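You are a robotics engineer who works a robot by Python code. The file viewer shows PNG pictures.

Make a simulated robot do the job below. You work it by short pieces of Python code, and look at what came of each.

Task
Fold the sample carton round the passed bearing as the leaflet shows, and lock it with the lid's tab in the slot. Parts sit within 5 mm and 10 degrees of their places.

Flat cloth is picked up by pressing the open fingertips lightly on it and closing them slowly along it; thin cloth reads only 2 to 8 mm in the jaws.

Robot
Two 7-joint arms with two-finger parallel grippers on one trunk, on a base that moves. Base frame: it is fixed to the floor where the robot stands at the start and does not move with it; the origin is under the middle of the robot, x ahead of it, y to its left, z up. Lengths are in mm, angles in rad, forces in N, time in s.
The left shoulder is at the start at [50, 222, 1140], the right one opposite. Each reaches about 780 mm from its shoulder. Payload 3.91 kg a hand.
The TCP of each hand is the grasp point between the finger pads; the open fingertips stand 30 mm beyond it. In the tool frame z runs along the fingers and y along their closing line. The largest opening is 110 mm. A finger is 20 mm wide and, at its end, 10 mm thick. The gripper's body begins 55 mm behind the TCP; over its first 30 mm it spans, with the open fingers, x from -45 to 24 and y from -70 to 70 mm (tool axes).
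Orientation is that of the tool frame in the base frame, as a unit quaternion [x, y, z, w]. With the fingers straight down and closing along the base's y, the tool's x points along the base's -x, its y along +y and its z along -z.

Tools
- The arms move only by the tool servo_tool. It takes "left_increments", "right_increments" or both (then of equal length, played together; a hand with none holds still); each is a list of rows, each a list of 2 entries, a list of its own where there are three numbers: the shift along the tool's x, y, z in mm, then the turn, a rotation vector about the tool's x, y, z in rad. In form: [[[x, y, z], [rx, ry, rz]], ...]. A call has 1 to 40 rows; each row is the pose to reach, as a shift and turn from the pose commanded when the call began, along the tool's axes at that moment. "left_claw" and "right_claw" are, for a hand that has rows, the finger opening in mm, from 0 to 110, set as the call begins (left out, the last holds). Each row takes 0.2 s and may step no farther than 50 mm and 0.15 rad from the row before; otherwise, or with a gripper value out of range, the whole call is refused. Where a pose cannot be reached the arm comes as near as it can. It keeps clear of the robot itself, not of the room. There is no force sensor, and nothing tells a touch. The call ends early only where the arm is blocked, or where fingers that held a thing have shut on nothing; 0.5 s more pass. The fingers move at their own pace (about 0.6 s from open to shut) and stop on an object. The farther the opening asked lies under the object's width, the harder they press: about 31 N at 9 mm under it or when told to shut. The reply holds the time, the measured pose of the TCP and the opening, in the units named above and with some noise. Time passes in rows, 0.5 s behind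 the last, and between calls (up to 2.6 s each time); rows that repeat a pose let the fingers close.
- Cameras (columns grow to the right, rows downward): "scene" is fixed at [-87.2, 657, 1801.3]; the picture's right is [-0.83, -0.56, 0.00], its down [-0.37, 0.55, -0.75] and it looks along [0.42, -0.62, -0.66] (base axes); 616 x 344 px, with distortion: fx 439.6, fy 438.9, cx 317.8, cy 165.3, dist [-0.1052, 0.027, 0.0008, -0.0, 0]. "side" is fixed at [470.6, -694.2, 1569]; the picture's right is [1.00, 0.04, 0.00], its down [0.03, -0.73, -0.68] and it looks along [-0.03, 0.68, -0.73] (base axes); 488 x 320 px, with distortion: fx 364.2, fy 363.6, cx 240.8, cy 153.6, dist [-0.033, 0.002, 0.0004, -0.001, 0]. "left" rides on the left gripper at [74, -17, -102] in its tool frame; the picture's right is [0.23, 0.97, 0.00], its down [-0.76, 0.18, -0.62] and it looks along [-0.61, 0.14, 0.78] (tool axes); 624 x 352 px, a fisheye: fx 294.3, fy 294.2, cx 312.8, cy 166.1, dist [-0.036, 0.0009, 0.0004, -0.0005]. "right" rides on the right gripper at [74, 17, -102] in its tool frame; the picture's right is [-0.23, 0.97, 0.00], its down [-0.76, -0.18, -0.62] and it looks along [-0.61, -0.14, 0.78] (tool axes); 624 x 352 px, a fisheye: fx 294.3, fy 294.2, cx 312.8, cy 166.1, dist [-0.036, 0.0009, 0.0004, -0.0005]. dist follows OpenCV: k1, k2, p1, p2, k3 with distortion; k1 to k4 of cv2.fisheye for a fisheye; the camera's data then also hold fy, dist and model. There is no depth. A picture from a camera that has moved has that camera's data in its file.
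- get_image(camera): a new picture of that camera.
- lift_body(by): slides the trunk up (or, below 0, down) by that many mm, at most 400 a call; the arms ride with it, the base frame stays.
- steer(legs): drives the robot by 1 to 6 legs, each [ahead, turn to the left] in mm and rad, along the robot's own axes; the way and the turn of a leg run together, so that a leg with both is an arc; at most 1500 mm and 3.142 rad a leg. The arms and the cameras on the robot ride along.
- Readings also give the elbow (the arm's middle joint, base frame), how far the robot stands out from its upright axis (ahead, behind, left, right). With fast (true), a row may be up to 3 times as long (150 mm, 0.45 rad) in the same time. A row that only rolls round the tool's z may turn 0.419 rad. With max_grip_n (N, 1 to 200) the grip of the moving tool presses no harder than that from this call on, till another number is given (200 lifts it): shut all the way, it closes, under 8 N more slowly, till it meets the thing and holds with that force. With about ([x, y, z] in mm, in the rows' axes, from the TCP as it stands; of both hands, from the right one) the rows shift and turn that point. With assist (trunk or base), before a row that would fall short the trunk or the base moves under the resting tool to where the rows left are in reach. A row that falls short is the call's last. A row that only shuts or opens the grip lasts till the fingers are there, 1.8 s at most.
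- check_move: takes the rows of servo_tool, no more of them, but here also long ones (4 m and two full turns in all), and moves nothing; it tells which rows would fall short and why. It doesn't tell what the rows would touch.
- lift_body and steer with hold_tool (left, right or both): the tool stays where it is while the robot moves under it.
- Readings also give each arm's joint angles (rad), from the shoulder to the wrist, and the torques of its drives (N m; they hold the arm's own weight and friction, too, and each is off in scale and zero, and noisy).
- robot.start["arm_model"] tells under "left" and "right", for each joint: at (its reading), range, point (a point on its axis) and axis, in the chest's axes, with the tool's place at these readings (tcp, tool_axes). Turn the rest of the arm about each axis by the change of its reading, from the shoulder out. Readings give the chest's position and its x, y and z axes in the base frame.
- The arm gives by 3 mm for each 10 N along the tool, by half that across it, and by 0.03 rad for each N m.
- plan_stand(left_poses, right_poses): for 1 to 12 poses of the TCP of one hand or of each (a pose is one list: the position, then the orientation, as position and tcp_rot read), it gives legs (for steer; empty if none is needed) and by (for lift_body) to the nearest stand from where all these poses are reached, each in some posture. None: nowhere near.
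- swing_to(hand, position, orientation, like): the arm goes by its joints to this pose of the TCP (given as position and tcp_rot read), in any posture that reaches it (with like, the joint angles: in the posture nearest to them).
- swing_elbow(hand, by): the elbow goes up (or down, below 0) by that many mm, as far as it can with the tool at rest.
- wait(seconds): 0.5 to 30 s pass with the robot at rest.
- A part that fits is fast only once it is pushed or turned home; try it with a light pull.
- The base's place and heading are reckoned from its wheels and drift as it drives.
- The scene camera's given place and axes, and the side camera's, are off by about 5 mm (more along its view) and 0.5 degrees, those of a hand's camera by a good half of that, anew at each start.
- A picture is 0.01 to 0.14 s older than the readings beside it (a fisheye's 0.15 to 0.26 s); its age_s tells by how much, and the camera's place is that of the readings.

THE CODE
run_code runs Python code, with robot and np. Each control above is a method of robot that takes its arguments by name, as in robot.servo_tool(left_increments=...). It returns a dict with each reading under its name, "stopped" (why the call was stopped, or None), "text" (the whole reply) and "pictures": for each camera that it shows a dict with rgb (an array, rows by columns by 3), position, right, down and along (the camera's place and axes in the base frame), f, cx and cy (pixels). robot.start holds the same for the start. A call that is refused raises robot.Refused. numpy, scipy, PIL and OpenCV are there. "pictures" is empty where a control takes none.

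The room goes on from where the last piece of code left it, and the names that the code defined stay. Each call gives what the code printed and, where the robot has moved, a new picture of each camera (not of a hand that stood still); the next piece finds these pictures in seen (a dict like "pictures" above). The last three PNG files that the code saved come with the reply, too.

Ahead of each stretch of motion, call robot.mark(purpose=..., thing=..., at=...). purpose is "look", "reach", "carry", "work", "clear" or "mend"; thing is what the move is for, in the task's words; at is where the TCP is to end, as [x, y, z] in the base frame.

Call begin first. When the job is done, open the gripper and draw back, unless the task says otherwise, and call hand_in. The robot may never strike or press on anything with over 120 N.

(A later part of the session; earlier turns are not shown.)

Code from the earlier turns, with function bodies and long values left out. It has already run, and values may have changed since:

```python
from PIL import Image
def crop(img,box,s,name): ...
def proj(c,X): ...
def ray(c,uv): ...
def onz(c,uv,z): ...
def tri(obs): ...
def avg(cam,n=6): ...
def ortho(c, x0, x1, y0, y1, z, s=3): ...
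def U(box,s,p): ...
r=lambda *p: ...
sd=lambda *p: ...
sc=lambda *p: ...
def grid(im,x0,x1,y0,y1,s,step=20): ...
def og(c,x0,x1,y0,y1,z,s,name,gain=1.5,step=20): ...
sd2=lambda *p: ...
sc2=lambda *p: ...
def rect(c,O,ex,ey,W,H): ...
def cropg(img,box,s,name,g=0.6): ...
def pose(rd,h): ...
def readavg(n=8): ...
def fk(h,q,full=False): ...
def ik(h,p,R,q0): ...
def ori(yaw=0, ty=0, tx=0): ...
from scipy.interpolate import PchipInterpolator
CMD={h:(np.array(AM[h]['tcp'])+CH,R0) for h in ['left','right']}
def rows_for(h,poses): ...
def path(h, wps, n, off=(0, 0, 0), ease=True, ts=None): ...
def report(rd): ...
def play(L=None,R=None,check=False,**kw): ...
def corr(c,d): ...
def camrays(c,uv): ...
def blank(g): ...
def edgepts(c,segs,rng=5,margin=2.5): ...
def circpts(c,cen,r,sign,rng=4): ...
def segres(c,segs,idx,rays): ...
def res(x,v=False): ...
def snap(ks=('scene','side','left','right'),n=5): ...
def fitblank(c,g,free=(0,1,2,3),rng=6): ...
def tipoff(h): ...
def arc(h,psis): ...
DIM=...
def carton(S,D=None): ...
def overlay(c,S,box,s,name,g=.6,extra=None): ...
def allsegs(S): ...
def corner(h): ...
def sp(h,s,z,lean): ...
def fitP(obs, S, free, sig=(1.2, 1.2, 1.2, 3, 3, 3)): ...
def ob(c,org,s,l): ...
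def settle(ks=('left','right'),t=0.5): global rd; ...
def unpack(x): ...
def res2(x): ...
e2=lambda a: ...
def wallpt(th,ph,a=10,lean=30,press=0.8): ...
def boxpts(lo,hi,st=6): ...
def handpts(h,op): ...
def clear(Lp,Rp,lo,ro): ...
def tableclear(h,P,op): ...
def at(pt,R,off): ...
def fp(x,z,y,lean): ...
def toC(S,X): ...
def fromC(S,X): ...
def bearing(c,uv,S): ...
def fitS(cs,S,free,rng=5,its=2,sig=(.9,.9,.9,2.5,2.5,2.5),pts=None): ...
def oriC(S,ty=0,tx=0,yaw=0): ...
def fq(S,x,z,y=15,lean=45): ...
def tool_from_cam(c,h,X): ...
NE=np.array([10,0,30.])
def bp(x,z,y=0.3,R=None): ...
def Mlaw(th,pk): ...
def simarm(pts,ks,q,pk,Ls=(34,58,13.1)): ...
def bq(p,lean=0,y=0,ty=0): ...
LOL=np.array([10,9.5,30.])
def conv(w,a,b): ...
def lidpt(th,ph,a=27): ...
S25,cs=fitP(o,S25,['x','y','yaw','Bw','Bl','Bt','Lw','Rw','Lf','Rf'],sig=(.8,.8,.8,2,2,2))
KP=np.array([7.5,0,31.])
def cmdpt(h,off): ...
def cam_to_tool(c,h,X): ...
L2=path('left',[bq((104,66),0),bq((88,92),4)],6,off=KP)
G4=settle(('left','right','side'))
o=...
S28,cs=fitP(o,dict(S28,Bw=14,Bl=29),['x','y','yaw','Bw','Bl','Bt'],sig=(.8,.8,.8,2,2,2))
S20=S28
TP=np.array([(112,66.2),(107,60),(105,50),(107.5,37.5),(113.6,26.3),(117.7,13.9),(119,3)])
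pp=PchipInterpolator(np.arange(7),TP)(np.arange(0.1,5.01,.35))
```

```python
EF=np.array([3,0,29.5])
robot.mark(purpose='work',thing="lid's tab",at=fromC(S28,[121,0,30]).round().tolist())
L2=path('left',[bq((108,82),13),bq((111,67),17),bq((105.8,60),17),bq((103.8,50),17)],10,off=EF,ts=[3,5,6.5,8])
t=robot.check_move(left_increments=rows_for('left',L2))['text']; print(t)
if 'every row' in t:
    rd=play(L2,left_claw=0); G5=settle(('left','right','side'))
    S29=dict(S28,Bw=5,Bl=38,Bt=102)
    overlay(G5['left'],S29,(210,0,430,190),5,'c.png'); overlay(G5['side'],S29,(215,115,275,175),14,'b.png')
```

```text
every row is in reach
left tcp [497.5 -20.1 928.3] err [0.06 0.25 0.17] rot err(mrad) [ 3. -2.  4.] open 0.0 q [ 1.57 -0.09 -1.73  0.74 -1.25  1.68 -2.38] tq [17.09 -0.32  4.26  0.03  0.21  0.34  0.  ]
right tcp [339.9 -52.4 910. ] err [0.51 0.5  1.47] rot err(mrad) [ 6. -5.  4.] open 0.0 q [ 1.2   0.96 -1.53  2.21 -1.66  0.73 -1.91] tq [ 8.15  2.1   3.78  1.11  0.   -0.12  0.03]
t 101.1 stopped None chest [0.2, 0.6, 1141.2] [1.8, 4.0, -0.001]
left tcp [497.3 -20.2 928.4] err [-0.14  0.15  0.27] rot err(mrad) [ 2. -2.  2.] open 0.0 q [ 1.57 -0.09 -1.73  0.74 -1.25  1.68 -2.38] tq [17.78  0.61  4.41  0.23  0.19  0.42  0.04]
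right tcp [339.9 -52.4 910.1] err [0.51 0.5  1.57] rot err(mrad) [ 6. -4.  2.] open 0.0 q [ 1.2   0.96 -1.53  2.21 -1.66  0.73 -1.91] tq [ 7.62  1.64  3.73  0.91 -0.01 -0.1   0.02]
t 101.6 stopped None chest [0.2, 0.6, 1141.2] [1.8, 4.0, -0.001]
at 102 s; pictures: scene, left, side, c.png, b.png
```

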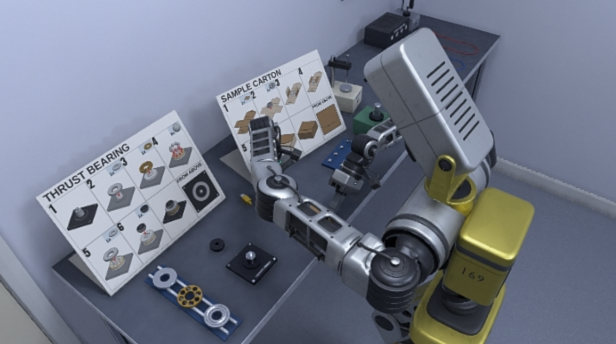

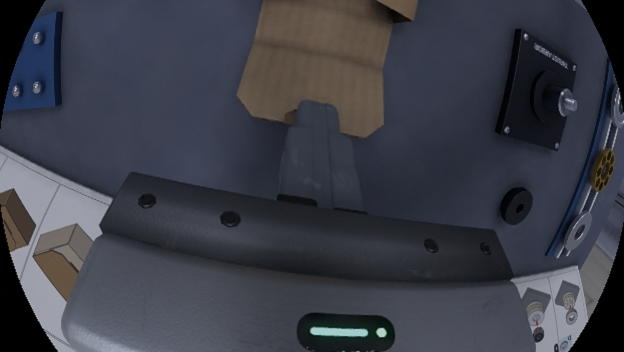

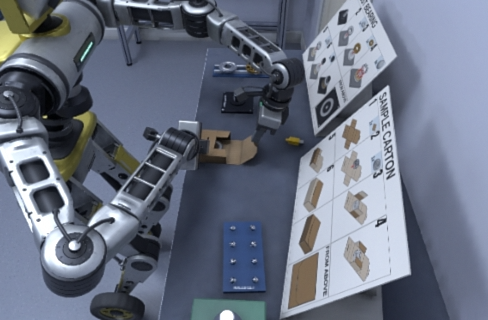

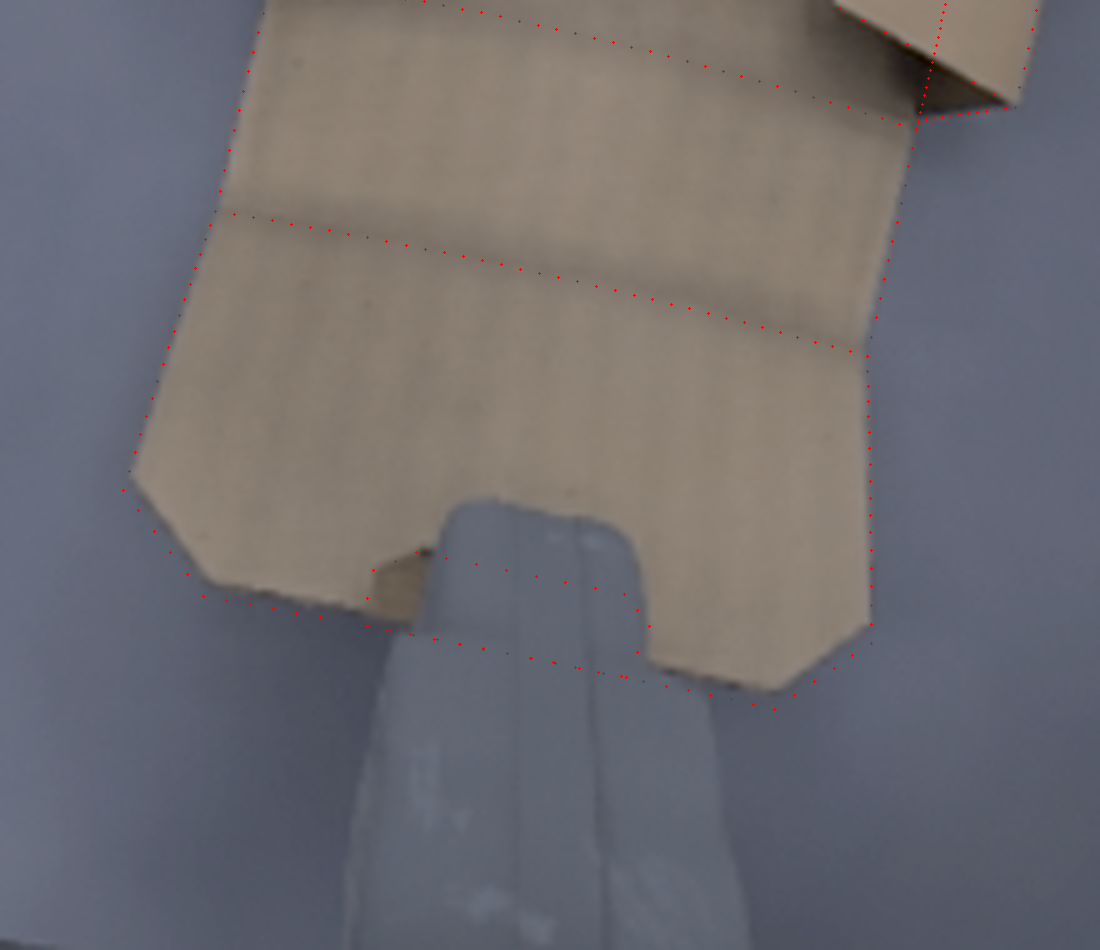

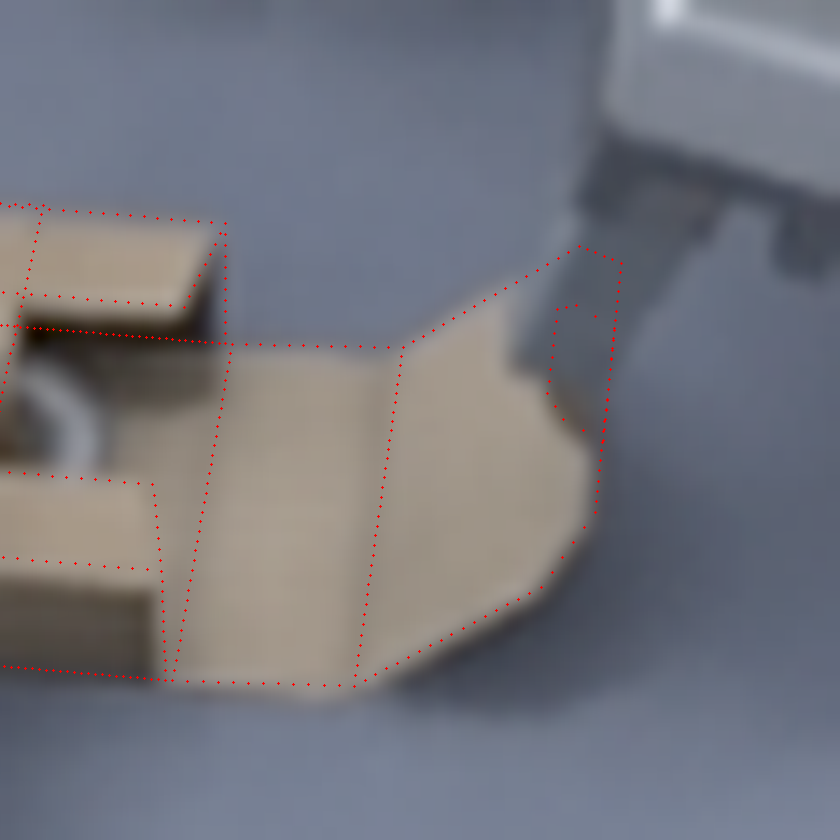

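```python
L2=path('left',[bq((106,40),17),bq((112.5,29),16),bq((117,16.5),13),bq((118.3,7),6),bq((118.3,-1.3),0)],11,off=EF)
t=robot.check_move(left_increments=rows_for('left',L2))['text']; print(t,[clear(l,CMD['right'],0,0)[0] for l in L2])
if 'every row' in t:
    rd=play(L2); G6=settle(('left','right','side'))
    S29=dict(S28,Bw=0,Bl=0,Bt=175)
    overlay(G6['left'],S29,(210,0,430,190),5,'c.png'); overlay(G6['side'],S29,(215,115,275,175),14,'b.png')
```

```text
every row is in reach [np.float64(63.5), np.float64(62.6), np.float64(61.8), np.float64(59.3), np.float64(52.4), np.float64(43.5), np.float64(34.9), np.float64(27.0), np.float64(20.3), np.float64(15.3), np.float64(12.0)]
left tcp [504.5 -20.8 882.4] err [ 1.07 -0.04  3.4 ] rot err(mrad) [-4.  2.  1.] open 0.0 q [ 1.56  0.04 -1.81  1.1  -1.46  1.35 -2.16] tq [14.78  0.73  3.86 -0.56 -0.47 -0.02  0.06]
right tcp [339.8 -52.4 910.2] err [0.41 0.5  1.67] rot err(mrad) [ 5. -6.  1.] open 0.0 q [ 1.2   0.96 -1.53  2.21 -1.66  0.73 -1.91] tq [ 7.69  1.87  3.77  1.43  0.05 -0.15  0.03]
t 104.0 stopped None chest [-1.3, -0.0, 1142.0] [1.8, 4.0, -0.001]
left tcp [504.3 -20.9 882.4] err [ 0.87 -0.14  3.4 ] rot err(mrad) [-2.  0.  1.] open 0.0 q [ 1.56  0.04 -1.82  1.1  -1.46  1.35 -2.15] tq [14.98  0.99  3.79 -0.43 -0.48 -0.12  0.02]
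right tcp [339.8 -52.4 910.2] err [0.41 0.5  1.67] rot err(mrad) [ 5. -6.  1.] open 0.0 q [ 1.2   0.96 -1.53  2.21 -1.66  0.73 -1.91] tq [ 7.95  1.98  3.68  1.47  0.06 -0.12  0.03]
t 104.5 stopped None chest [-1.2, -0.1, 1141.9] [1.8, 4.0, -0.001]
at 105 s; pictures: scene, left, side, c.png, b.png
```

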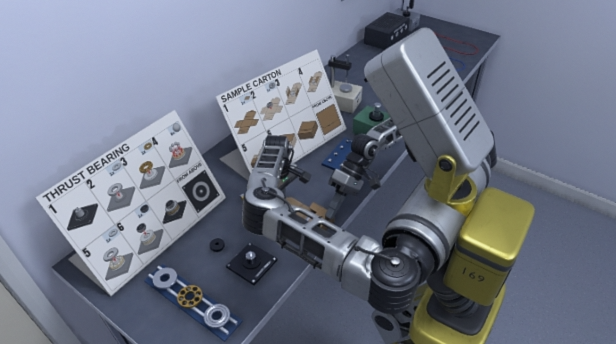

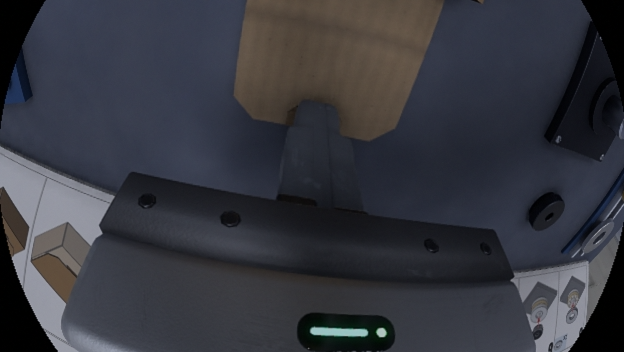

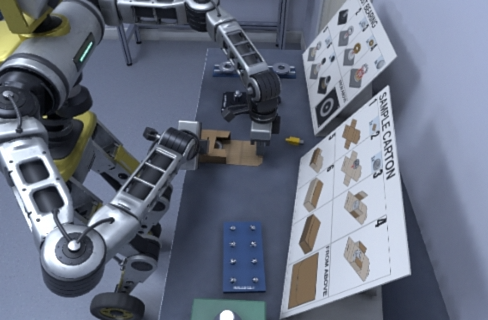

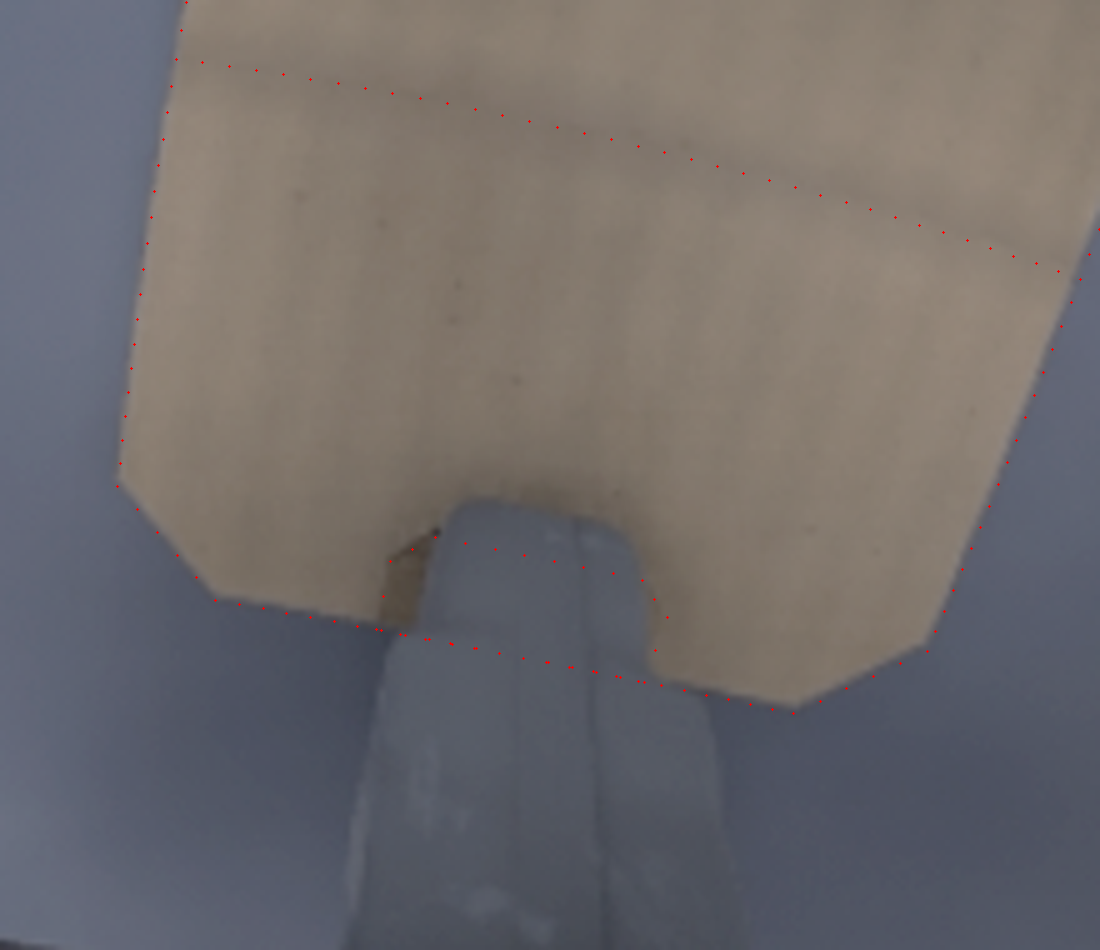

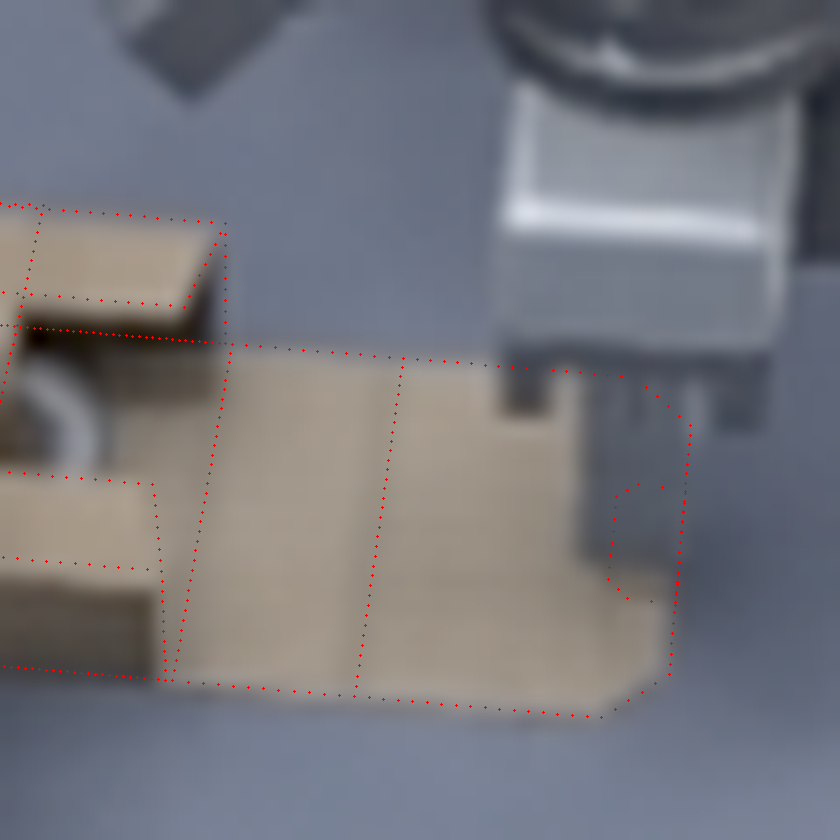

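```python
import inspect
o=snap()
print(DIM)
im=np.zeros((352*2,624*2,3),np.uint8)
for i,k in enumerate(['scene','side','left','right']):
    a=o[k]['rgb'].astype(np.uint8); a=(255*(a/255.)**.7).astype(np.uint8)
    im[(i//2)*352:(i//2)*352+a.shape[0],(i%2)*624:(i%2)*624+a.shape[1]]=a
Image.fromarray(im).save('all.png')
```

```text
{'hx': 39.8, 'hy': 45.05, 'b': 38.45, 'sw': 31.3, 'sf': 23.75, 'bf': 33.6, 'fw': 32.3, 'ff': 41.8, 'sl': 22.0, 'bw': 34.2, 'll': 57.9, 'tl': 13.1, 'wt': 15.1, 'wc': 32.9, 'ch': 11.8, 'w': 45.05}
at 105 s; pictures: all.png
```

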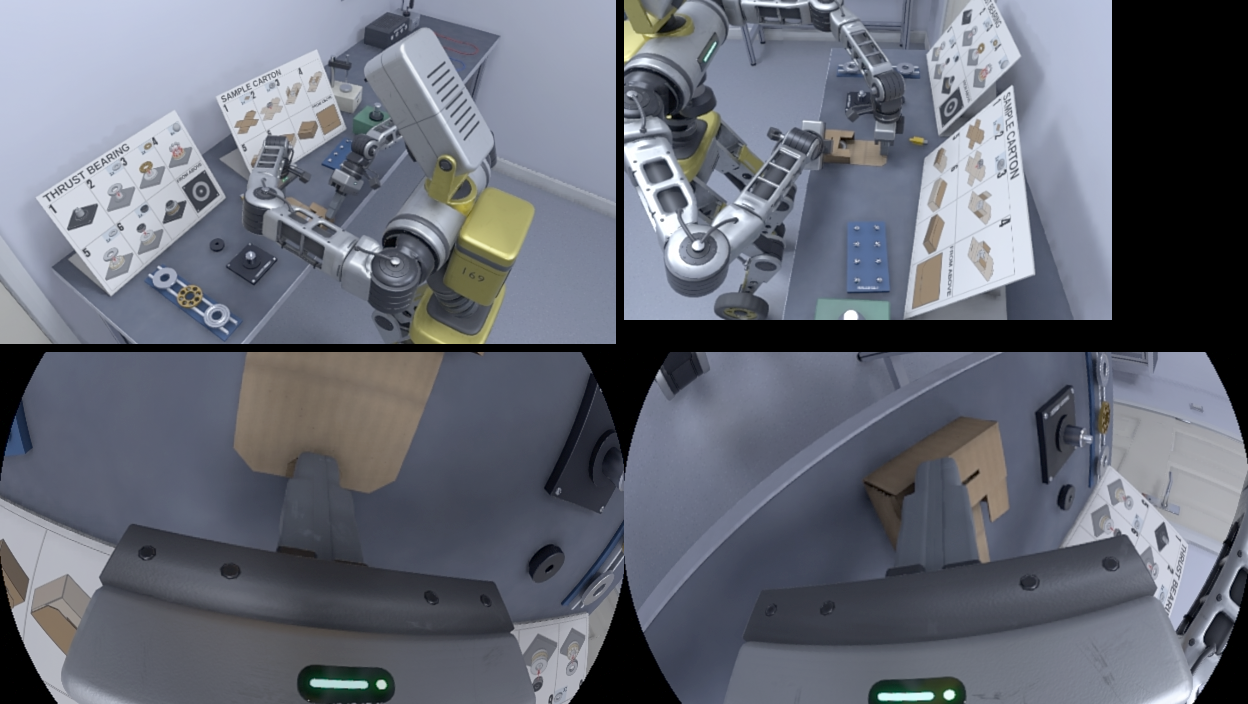

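```python
P=path('left',[bq((119.5,6),0),bq((124,16),1),bq((127,30),3)],8,off=EF)
print(clear(P[-1],CMD['right'],0,0), [clear(p,CMD['right'],0,0)[0] for p in P])
robot.mark(purpose='clear',thing="lid's tab",at=P[-1][0].tolist())
rd=play(L=P)
o=settle(('left','right','side'))
cropg(o['left']['rgb'],(190,0,470,200),4,'a.png')
cropg(o['side']['rgb'],(185,105,295,185),9,'b.png')
```

```text
(np.float64(37.9), array([ 383.,  -77., 1008.])) [np.float64(12.7), np.float64(14.4), np.float64(17.5), np.float64(22.7), np.float64(27.9), np.float64(32.4), np.float64(35.9), np.float64(37.9)]
left tcp [513.4 -20.1 911.2] err [-0.25  1.35  1.1 ] rot err(mrad) [-2.  2. -0.] open 0.0 q [ 1.59  0.   -1.77  0.99 -1.4   1.45 -2.24] tq [17.74  0.39  5.37  0.01 -0.02  0.28  0.06]
right tcp [339.9 -52.5 910.1] err [0.51 0.4  1.57] rot err(mrad) [ 6. -4.  2.] open 0.0 q [ 1.2   0.96 -1.53  2.21 -1.66  0.73 -1.91] tq [ 7.5   1.56  4.02  0.9   0.04 -0.14  0.03]
t 106.4 stopped None chest [-0.8, 0.2, 1140.5] [1.8, 4.0, -0.001]
left tcp [513.4 -20.1 911.2] err [-0.25  1.35  1.1 ] rot err(mrad) [-2.  2. -0.] open 0.0 q [ 1.59  0.   -1.77  0.99 -1.4   1.44 -2.24] tq [17.42  0.47  5.31  0.   -0.02  0.24  0.05]
right tcp [339.9 -52.5 910.1] err [0.51 0.4  1.57] rot err(mrad) [ 6. -4.  2.] open 0.0 q [ 1.2   0.96 -1.53  2.21 -1.66  0.73 -1.91] tq [ 7.71  1.58  3.76  1.05 -0.01 -0.11  0.01]
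t 106.9 stopped None chest [-0.8, 0.2, 1140.5] [1.8, 4.0, -0.001]
at 107 s; pictures: scene, left, side, a.png, b.png
```

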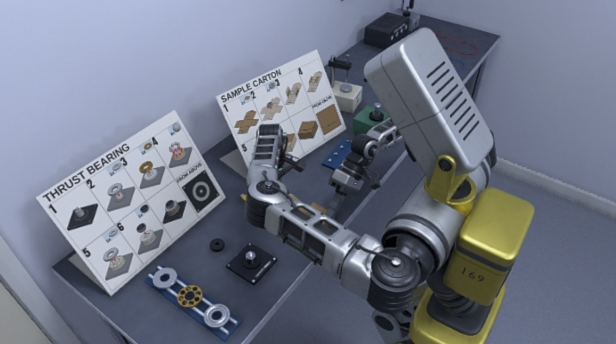

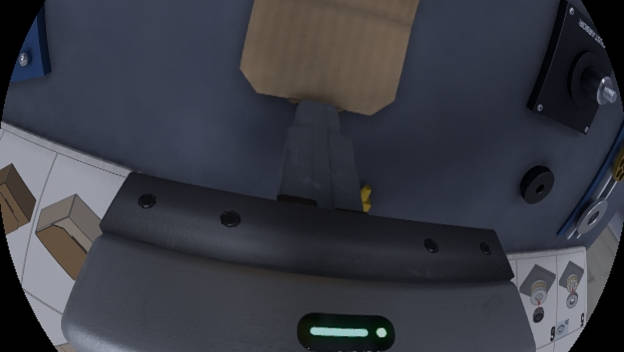

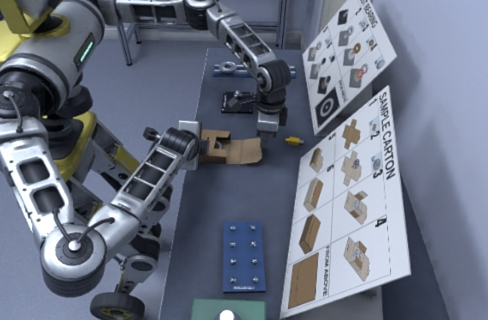

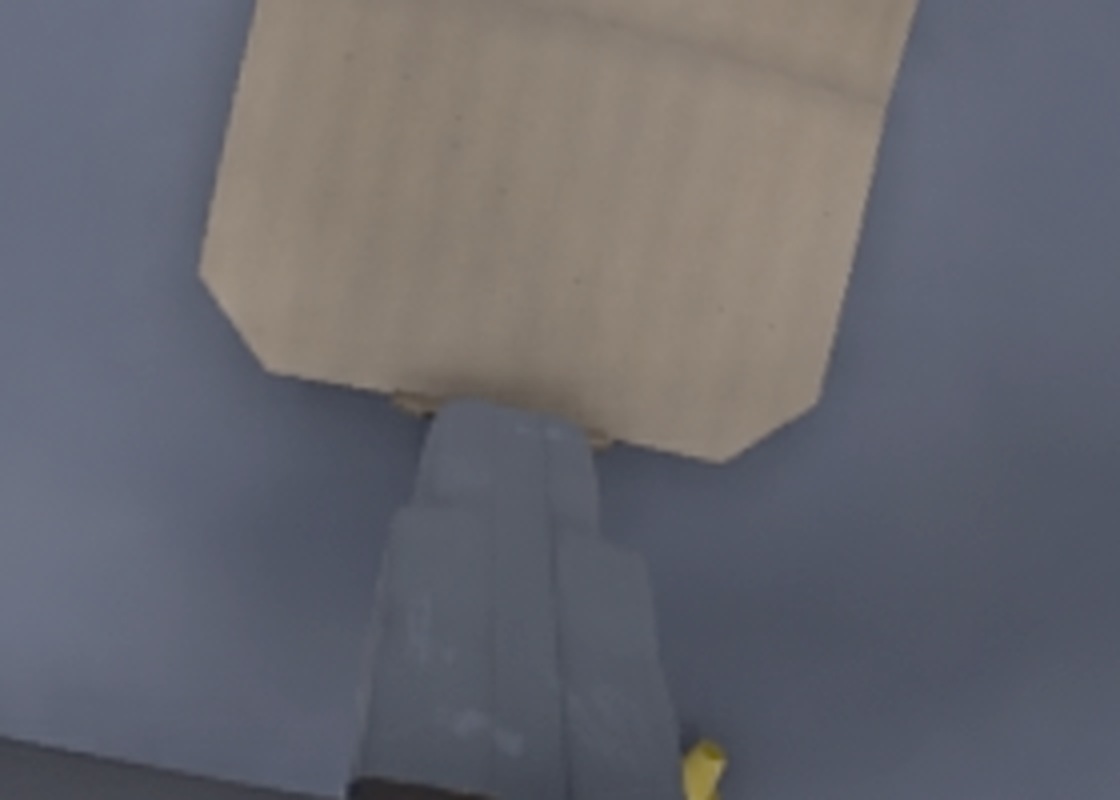

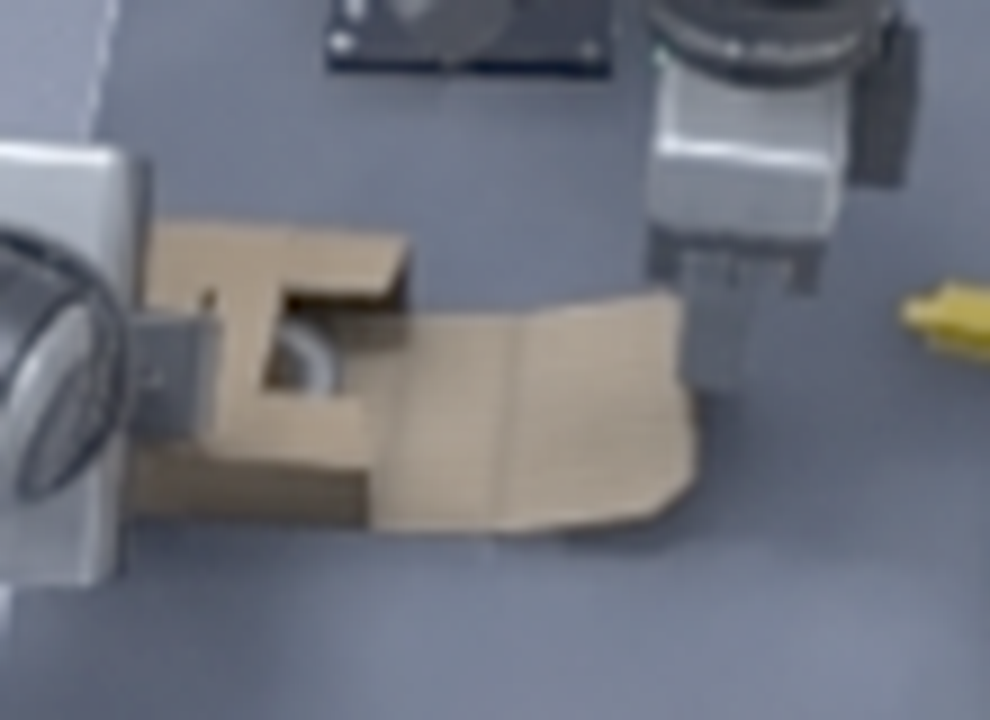

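```python
S=dict(S20,Bw=2,Bl=15,Bt=100)
obs=[ob(o['left'],(190,0),4,[('Bl',1,199,272),('Bl',2,268,370),('Bl',3,722,463),('Bl',4,818,405),('Bl',5,886,106),('Bt',0,392,391),('Bt',5,613,439)]),
     ob(o['side'],(185,105),9,[('Bl',0,497,533),('Bl',1,655,513),('Bl',2,695,480),('Bl',4,662,292),('Bl',5,522,314),('base',1,370,528)])]
S29,cs=fitP(obs,S,['x','y','yaw','Bw','Bl'])
overlay(cs[0],S29,(190,0,470,200),4,'a.png')
overlay(cs[0],S29,(270,80,370,140),12,'b.png')
cropg(o['right']['rgb'],(220,40,420,230),5,'c.png')
```

```text
{'x': 381.0, 'y': -11.8, 'yaw': -3.5, 'Bw': 4.8, 'Bl': 12.2}
res [-0.2  0.3 -0.1  0.   0.4 -0.2  0.4 -0.3  0.1  0.6  0.5  0.4 -1.9 -0.9 -0.3 -0.1 -0.8  0.  -0.5 -0.3  0.7  0.2  0.2  0.   0.8  0.1]
[[-0.21 -0.1   0.21  0.15 -0.01 -0.73]
 [-0.06 -0.18  0.1   0.92  0.14  0.33]]
at 107 s; pictures: a.png, b.png, c.png
```

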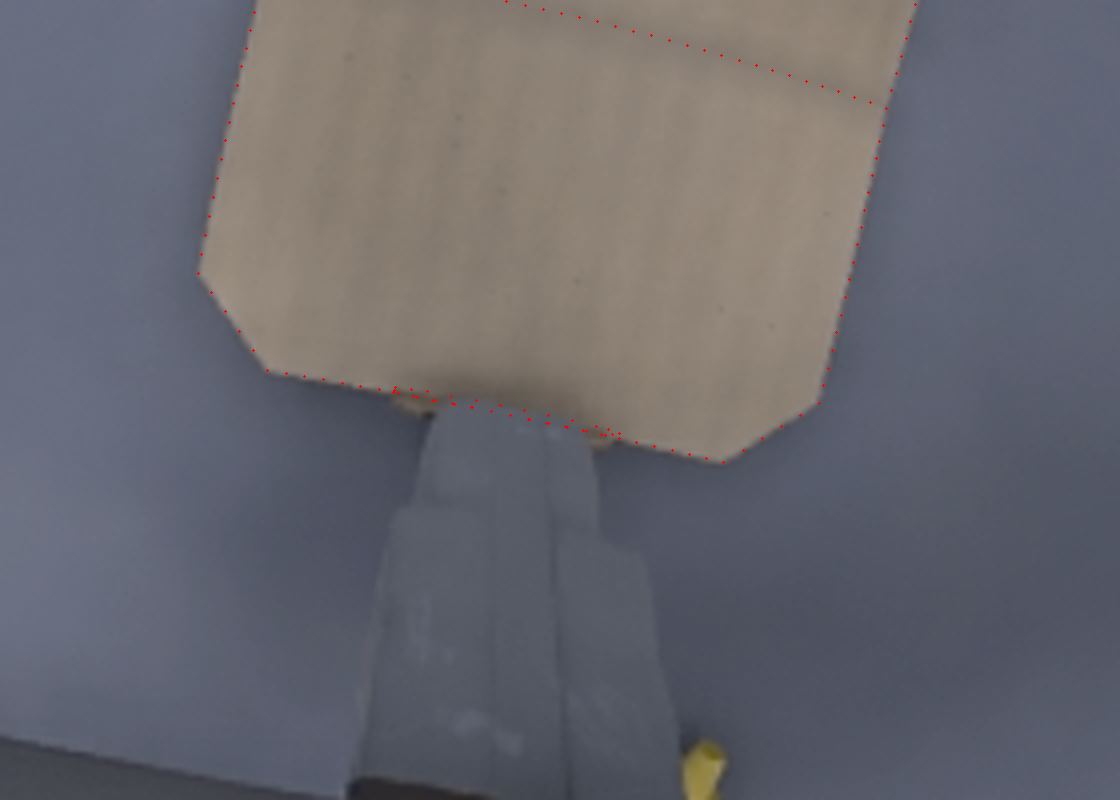

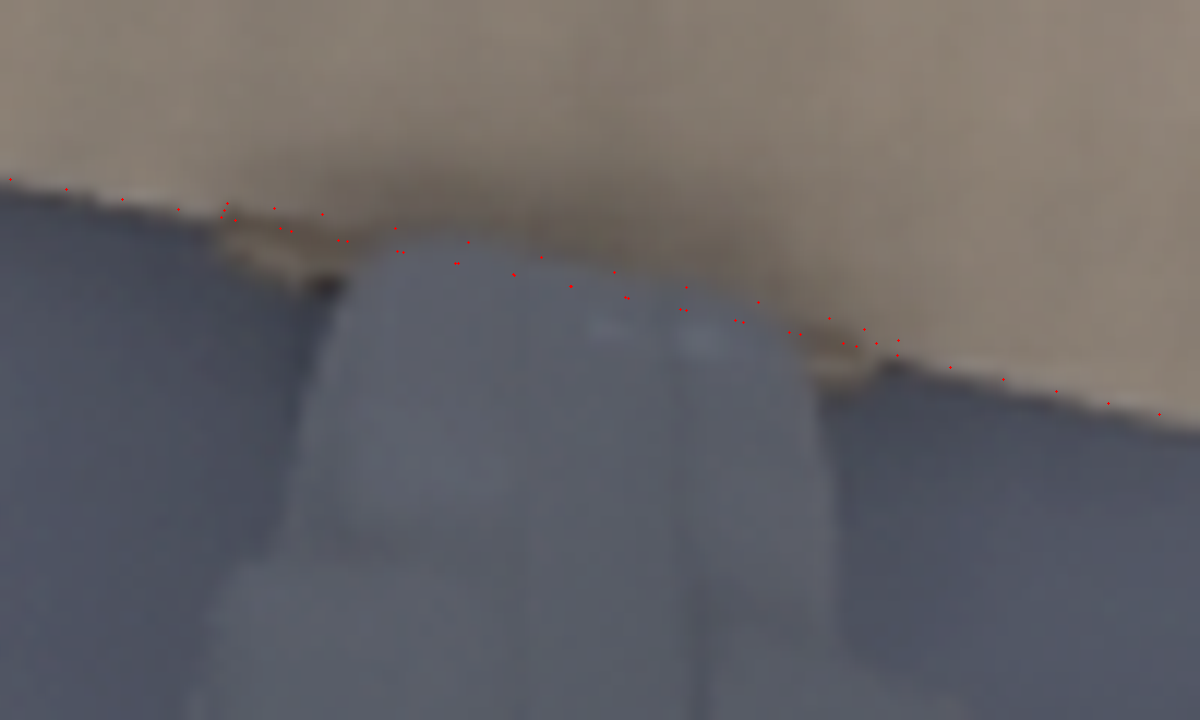

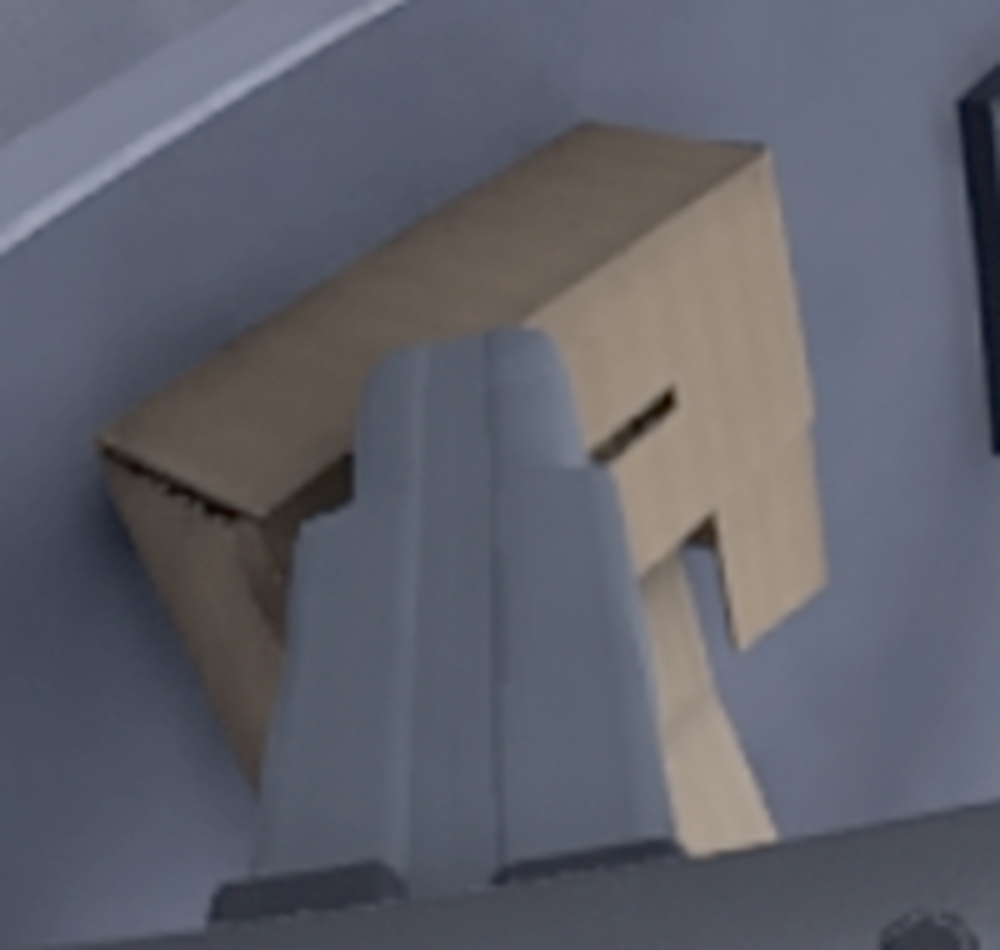

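```python
for bt in [60,70,80,90,100]:
    Pp=carton(dict(S29,Bt=bt))['Bt']
    print(bt,((proj(cs[0],Pp)+.5-(270,80))*12).round().tolist(), toC(S29,Pp[2]))
print(toC(S29,tool_from_cam(cs[0],'left',[NE,EF,(-10,0,30)])))
cropg(o['left']['rgb'],(270,80,370,140),12,'b.png',g=.8)
```

```text
60 [[222.0, 218.0], [200.0, 336.0], [281.0, 409.0], [778.0, 507.0], [863.0, 468.0], [856.0, 347.0]] [132.21 -11.1   32.5 ]
70 [[222.0, 218.0], [206.0, 306.0], [291.0, 366.0], [792.0, 466.0], [873.0, 440.0], [856.0, 347.0]] [129.95 -11.1   32.82]
80 [[222.0, 218.0], [213.0, 274.0], [301.0, 318.0], [806.0, 419.0], [882.0, 409.0], [856.0, 347.0]] [127.67 -11.1   32.74]
90 [[222.0, 218.0], [220.0, 239.0], [312.0, 266.0], [818.0, 369.0], [891.0, 375.0], [856.0, 347.0]] [125.44 -11.1   32.27]
100 [[222.0, 218.0], [227.0, 203.0], [322.0, 214.0], [829.0, 318.0], [898.0, 341.0], [856.0, 347.0]] [123.32 -11.1   31.42]
[[122.25   0.18  31.17]
 [129.26   0.15  31.3 ]
 [142.22   0.1   30.12]]
at 107 s; pictures: b.png
```

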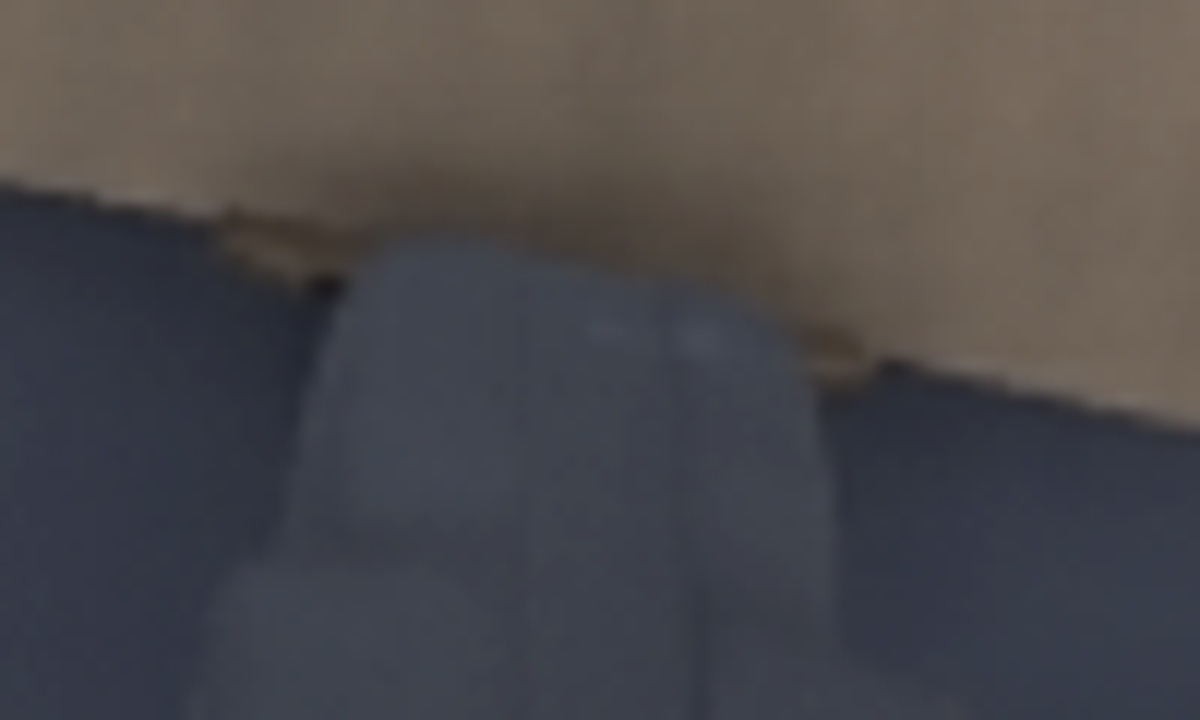

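```python
P=path('left',[bq((128,39),3,y=1),bq((135,43),3,y=11),bq((142,35),3,y=23),bq((143,19),3,y=27)],10,off=EF)
print([clear(p,CMD['right'],0,0)[0] for p in P])
robot.mark(purpose='reach',thing="carton's lid",at=P[-1][0].tolist())
rd=play(L=P)
o=settle(('left','right','side'))
cropg(o['left']['rgb'],(130,0,410,200),4,'a.png')
cropg(o['side']['rgb'],(185,105,295,185),9,'b.png')
```

```text
[np.float64(39.7), np.float64(42.5), np.float64(46.4), np.float64(53.7), np.float64(59.0), np.float64(62.0), np.float64(61.9), np.float64(60.4), np.float64(58.7), np.float64(57.4)]
left tcp [532.7   5.2 901. ] err [1.26 0.79 1.9 ] rot err(mrad) [-2.  2. -0.] open 0.0 q [ 1.57  0.04 -1.78  0.94 -1.41  1.44 -2.32] tq [17.84  0.64  5.09 -0.06 -0.05  0.17  0.04]
right tcp [340.  -52.5 910.1] err [0.61 0.4  1.57] rot err(mrad) [ 6. -4.  2.] open 0.0 q [ 1.2   0.96 -1.53  2.21 -1.66  0.73 -1.91] tq [ 7.73  1.53  3.83  1.01  0.04 -0.1   0.  ]
t 109.2 stopped None chest [-0.8, 0.2, 1140.5] [1.8, 4.0, -0.001]
left tcp [532.8   5.3 901.4] err [1.36 0.89 2.3 ] rot err(mrad) [-2.  2. -0.] open 0.0 q [ 1.57  0.04 -1.78  0.94 -1.41  1.44 -2.32] tq [18.3   0.57  5.18 -0.07 -0.01  0.24  0.04]
right tcp [340.  -52.5 910.1] err [0.61 0.4  1.57] rot err(mrad) [ 6. -4.  2.] open 0.0 q [ 1.2   0.96 -1.53  2.21 -1.66  0.73 -1.91] tq [ 7.64  1.76  3.69  1.24  0.04 -0.13  0.  ]
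t 109.7 stopped None chest [-0.8, 0.2, 1140.5] [1.8, 4.0, -0.001]
at 110 s; pictures: scene, left, side, a.png, b.png
```

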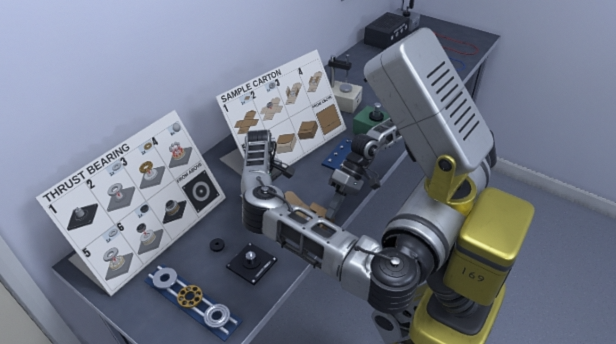

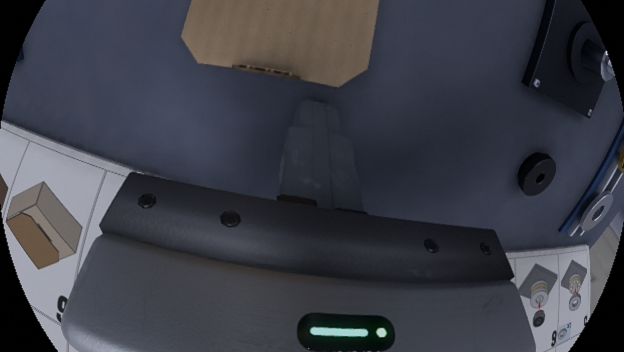

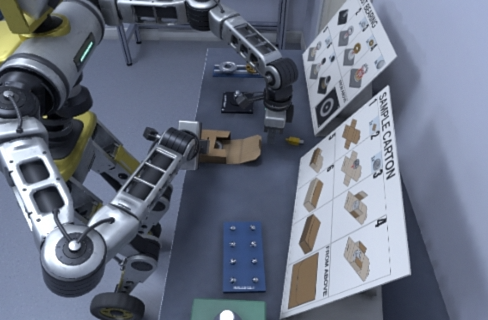

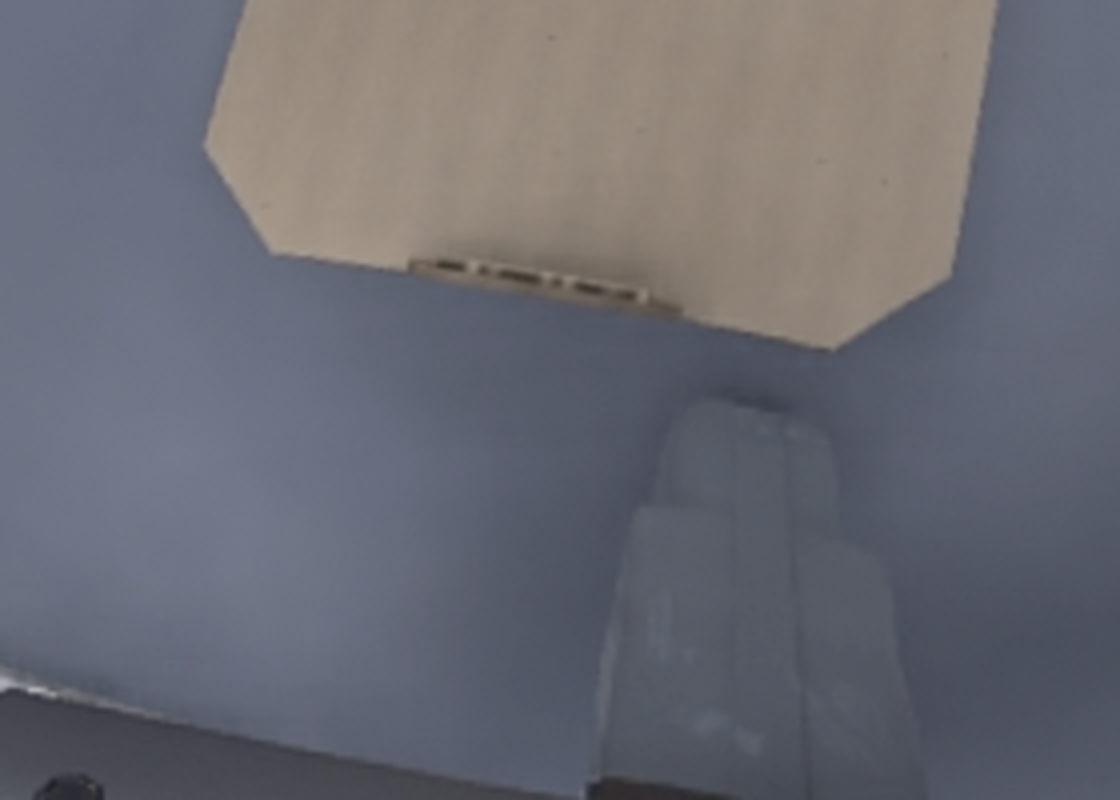

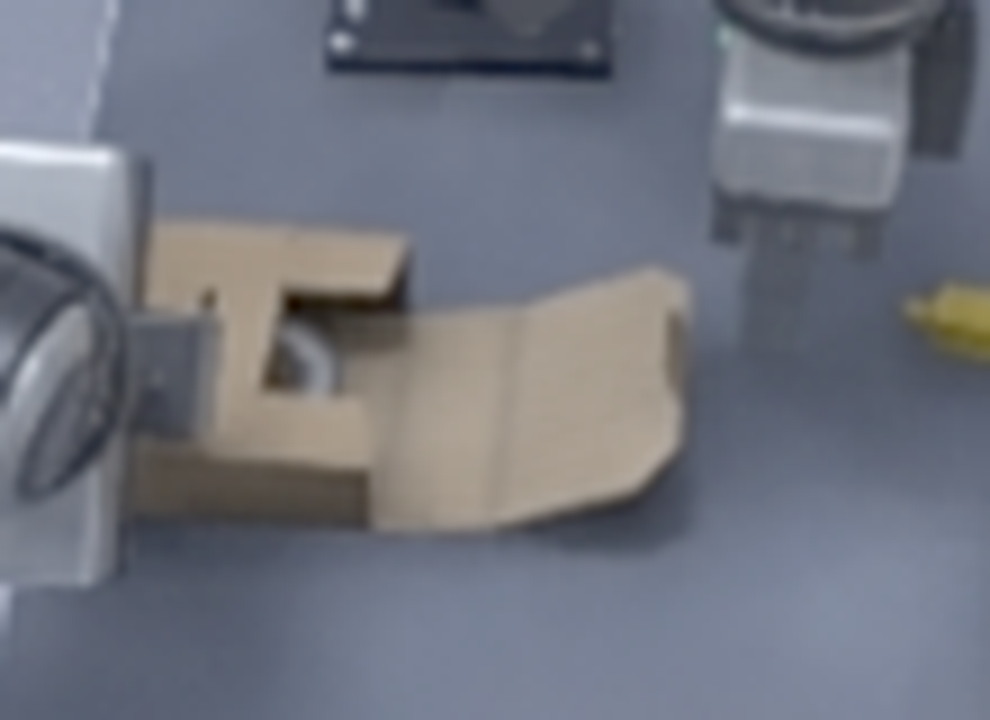

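```python
S=dict(S29,Bw=7,Bl=25,Bt=95)
obs=[ob(o['left'],(130,0),4,[('Bl',1,204,146),('Bl',2,271,252),('Bl',3,834,351),('Bl',4,951,277),('Bt',0,408,269),('Bt',5,683,318),('Bt',2,436,262),('Bt',3,648,296)]),
     ob(o['side'],(185,105),9,[('Bl',0,495,528),('Bl',1,640,490),('Bl',2,680,445),('Bl',3,690,285),('Bl',4,655,266),('Bl',5,520,306),('base',1,370,528)]),
     ob(o['right'],(220,40),5,[('base',0,97,440),('base',3,588,122),('Fw',1,260,518),('Fw',2,766,148)])]
S30,cs=fitP(obs,S,['x','y','yaw','Bw','Bl','Bt','Fw'])
overlay(cs[0],S30,(130,0,410,200),4,'a.png')
print(toC(S30,carton(S30)['Bl'])); print(toC(S20,carton(S30)['Bl']))
print(toC(S20,tool_from_cam(cs[0],'left',[NE,EF,LOL])),toC(S20,[cmdpt('left',p) for p in (NE,EF,LOL)]))
```

```text
{'x': 381.0, 'y': -12.6, 'yaw': -3.5, 'Bw': 9.4, 'Bl': 18.3, 'Bt': 86.9, 'Fw': 91.0}
res [-0.3  0.3  0.1 -0.1 -0.  -0.4  0.4  0.1  2.3  0.6 -0.8 -0.3 -0.5 -0.4  0.1  0.3 -0.3 -0.3 -0.4 -0.3 -0.4  0.1  0.   0.   0.3  0.2  0.2  0.2  0.7  0.1 -0.5
  0.2  0.1  0.1 -0.2 -0.4  0.7  0.5]
[[ 1.07 -0.34  0.17  0.28  1.69 -0.7 ]
 [-0.01 -0.11  0.11  0.41  0.33  0.19]
 [-0.03  1.39 -0.83 -2.27  0.5   2.32]]
[[ 73.54 -45.05   5.56]
 [114.37 -45.05  26.97]
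 [124.82 -32.9   32.45]
 [124.82  32.9   32.45]
 [114.37  45.05  26.97]
 [ 73.54  45.05   5.56]]
[[ 72.44 -44.66   5.56]
 [113.27 -44.4   26.97]
 [123.64 -32.18  32.45]
 [123.22  33.62  32.45]
 [112.69  45.7   26.97]
 [ 71.87  45.44   5.56]]
[[136.87  28.21  19.01]
 [143.88  28.23  19.13]
 [136.84  37.71  18.99]] [[135.98  27.    18.87]
 [143.    27.    19.  ]
 [135.98  36.5   18.87]]
at 110 s; pictures: a.png
```

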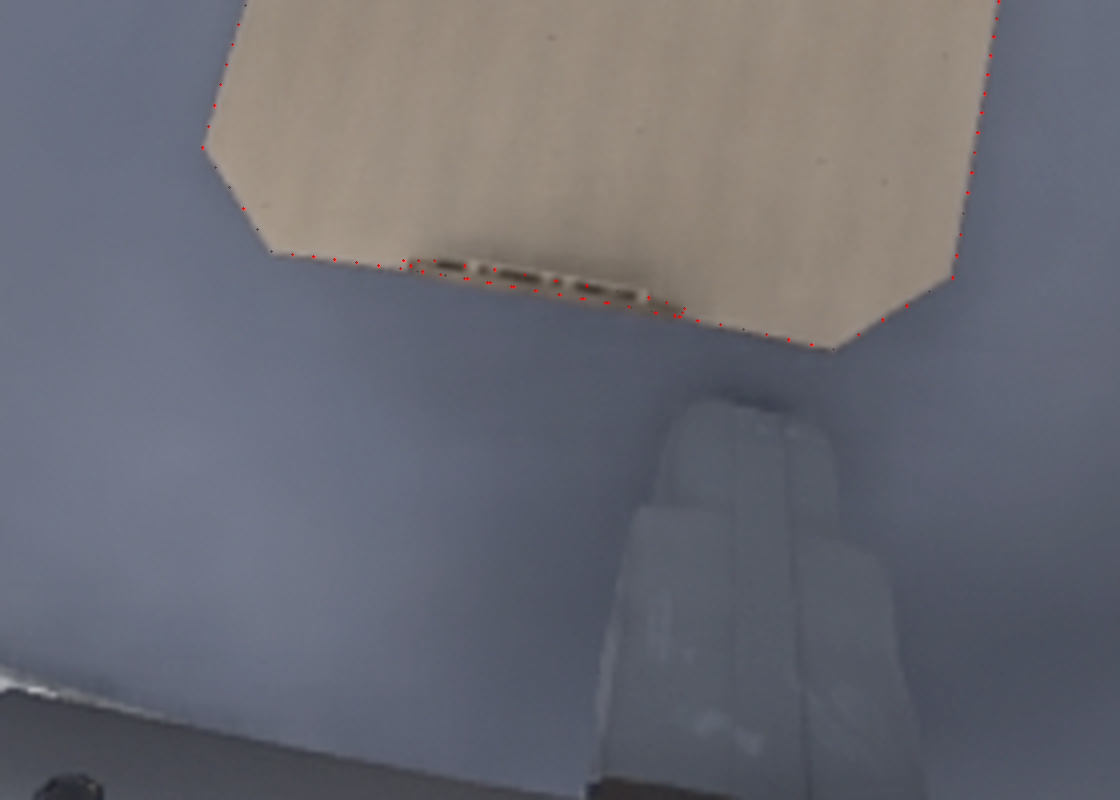

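```python
S20=dict(S30)
def wl(th,ph,s,tx,ty,y,dx=0):
    E=lidpt(th,ph,57.9)+[dx,0]; return bq(E-s*e2(90-tx),tx,y=y,ty=ty)
W=[bq((130,8),4,y=37),wl(9.4,18.3,27,5,0,37,.5),wl(13,28,27,6,2,36),wl(17,40,28,8,7,34),wl(19,51,33,10,11,32),wl(18.5,60.5,41.5,11,14,30.5),bq(lidpt(22,63,16),11,y=30,ty=15),bq(lidpt(33,66,16),11,y=30,ty=15)]
for w in W: print(toC(S20,w[0]))
P=path('left',W,24,off=LOL)
print([clear(p,CMD['right'],0,0)[0] for p in P[::2]]); print([tableclear('left',p,0)[0] for p in P[:8]])
play(L=P,check=True)
```

```text
[130.  37.   8.]
[122.75  37.     5.57]
[113.8   36.    18.78]
[99.95 34.   30.77]
[86.02 32.   32.98]
[75.17 30.5  26.89]
[72.72 30.   28.68]
[65.81 30.   34.32]
[np.float64(56.5), np.float64(53.7), np.float64(49.9), np.float64(45.7), np.float64(49.2), np.float64(54.5), np.float64(58.7), np.float64(60.8), np.float64(62.0), np.float64(60.8), np.float64(62.8), np.float64(63.7)]
[np.float64(16.7), np.float64(14.4), np.float64(11.9), np.float64(9.4), np.float64(7.3), np.float64(5.4), np.float64(4.7), np.float64(7.6)]
every row is in reach
at 110 s; pictures: scene, side
```

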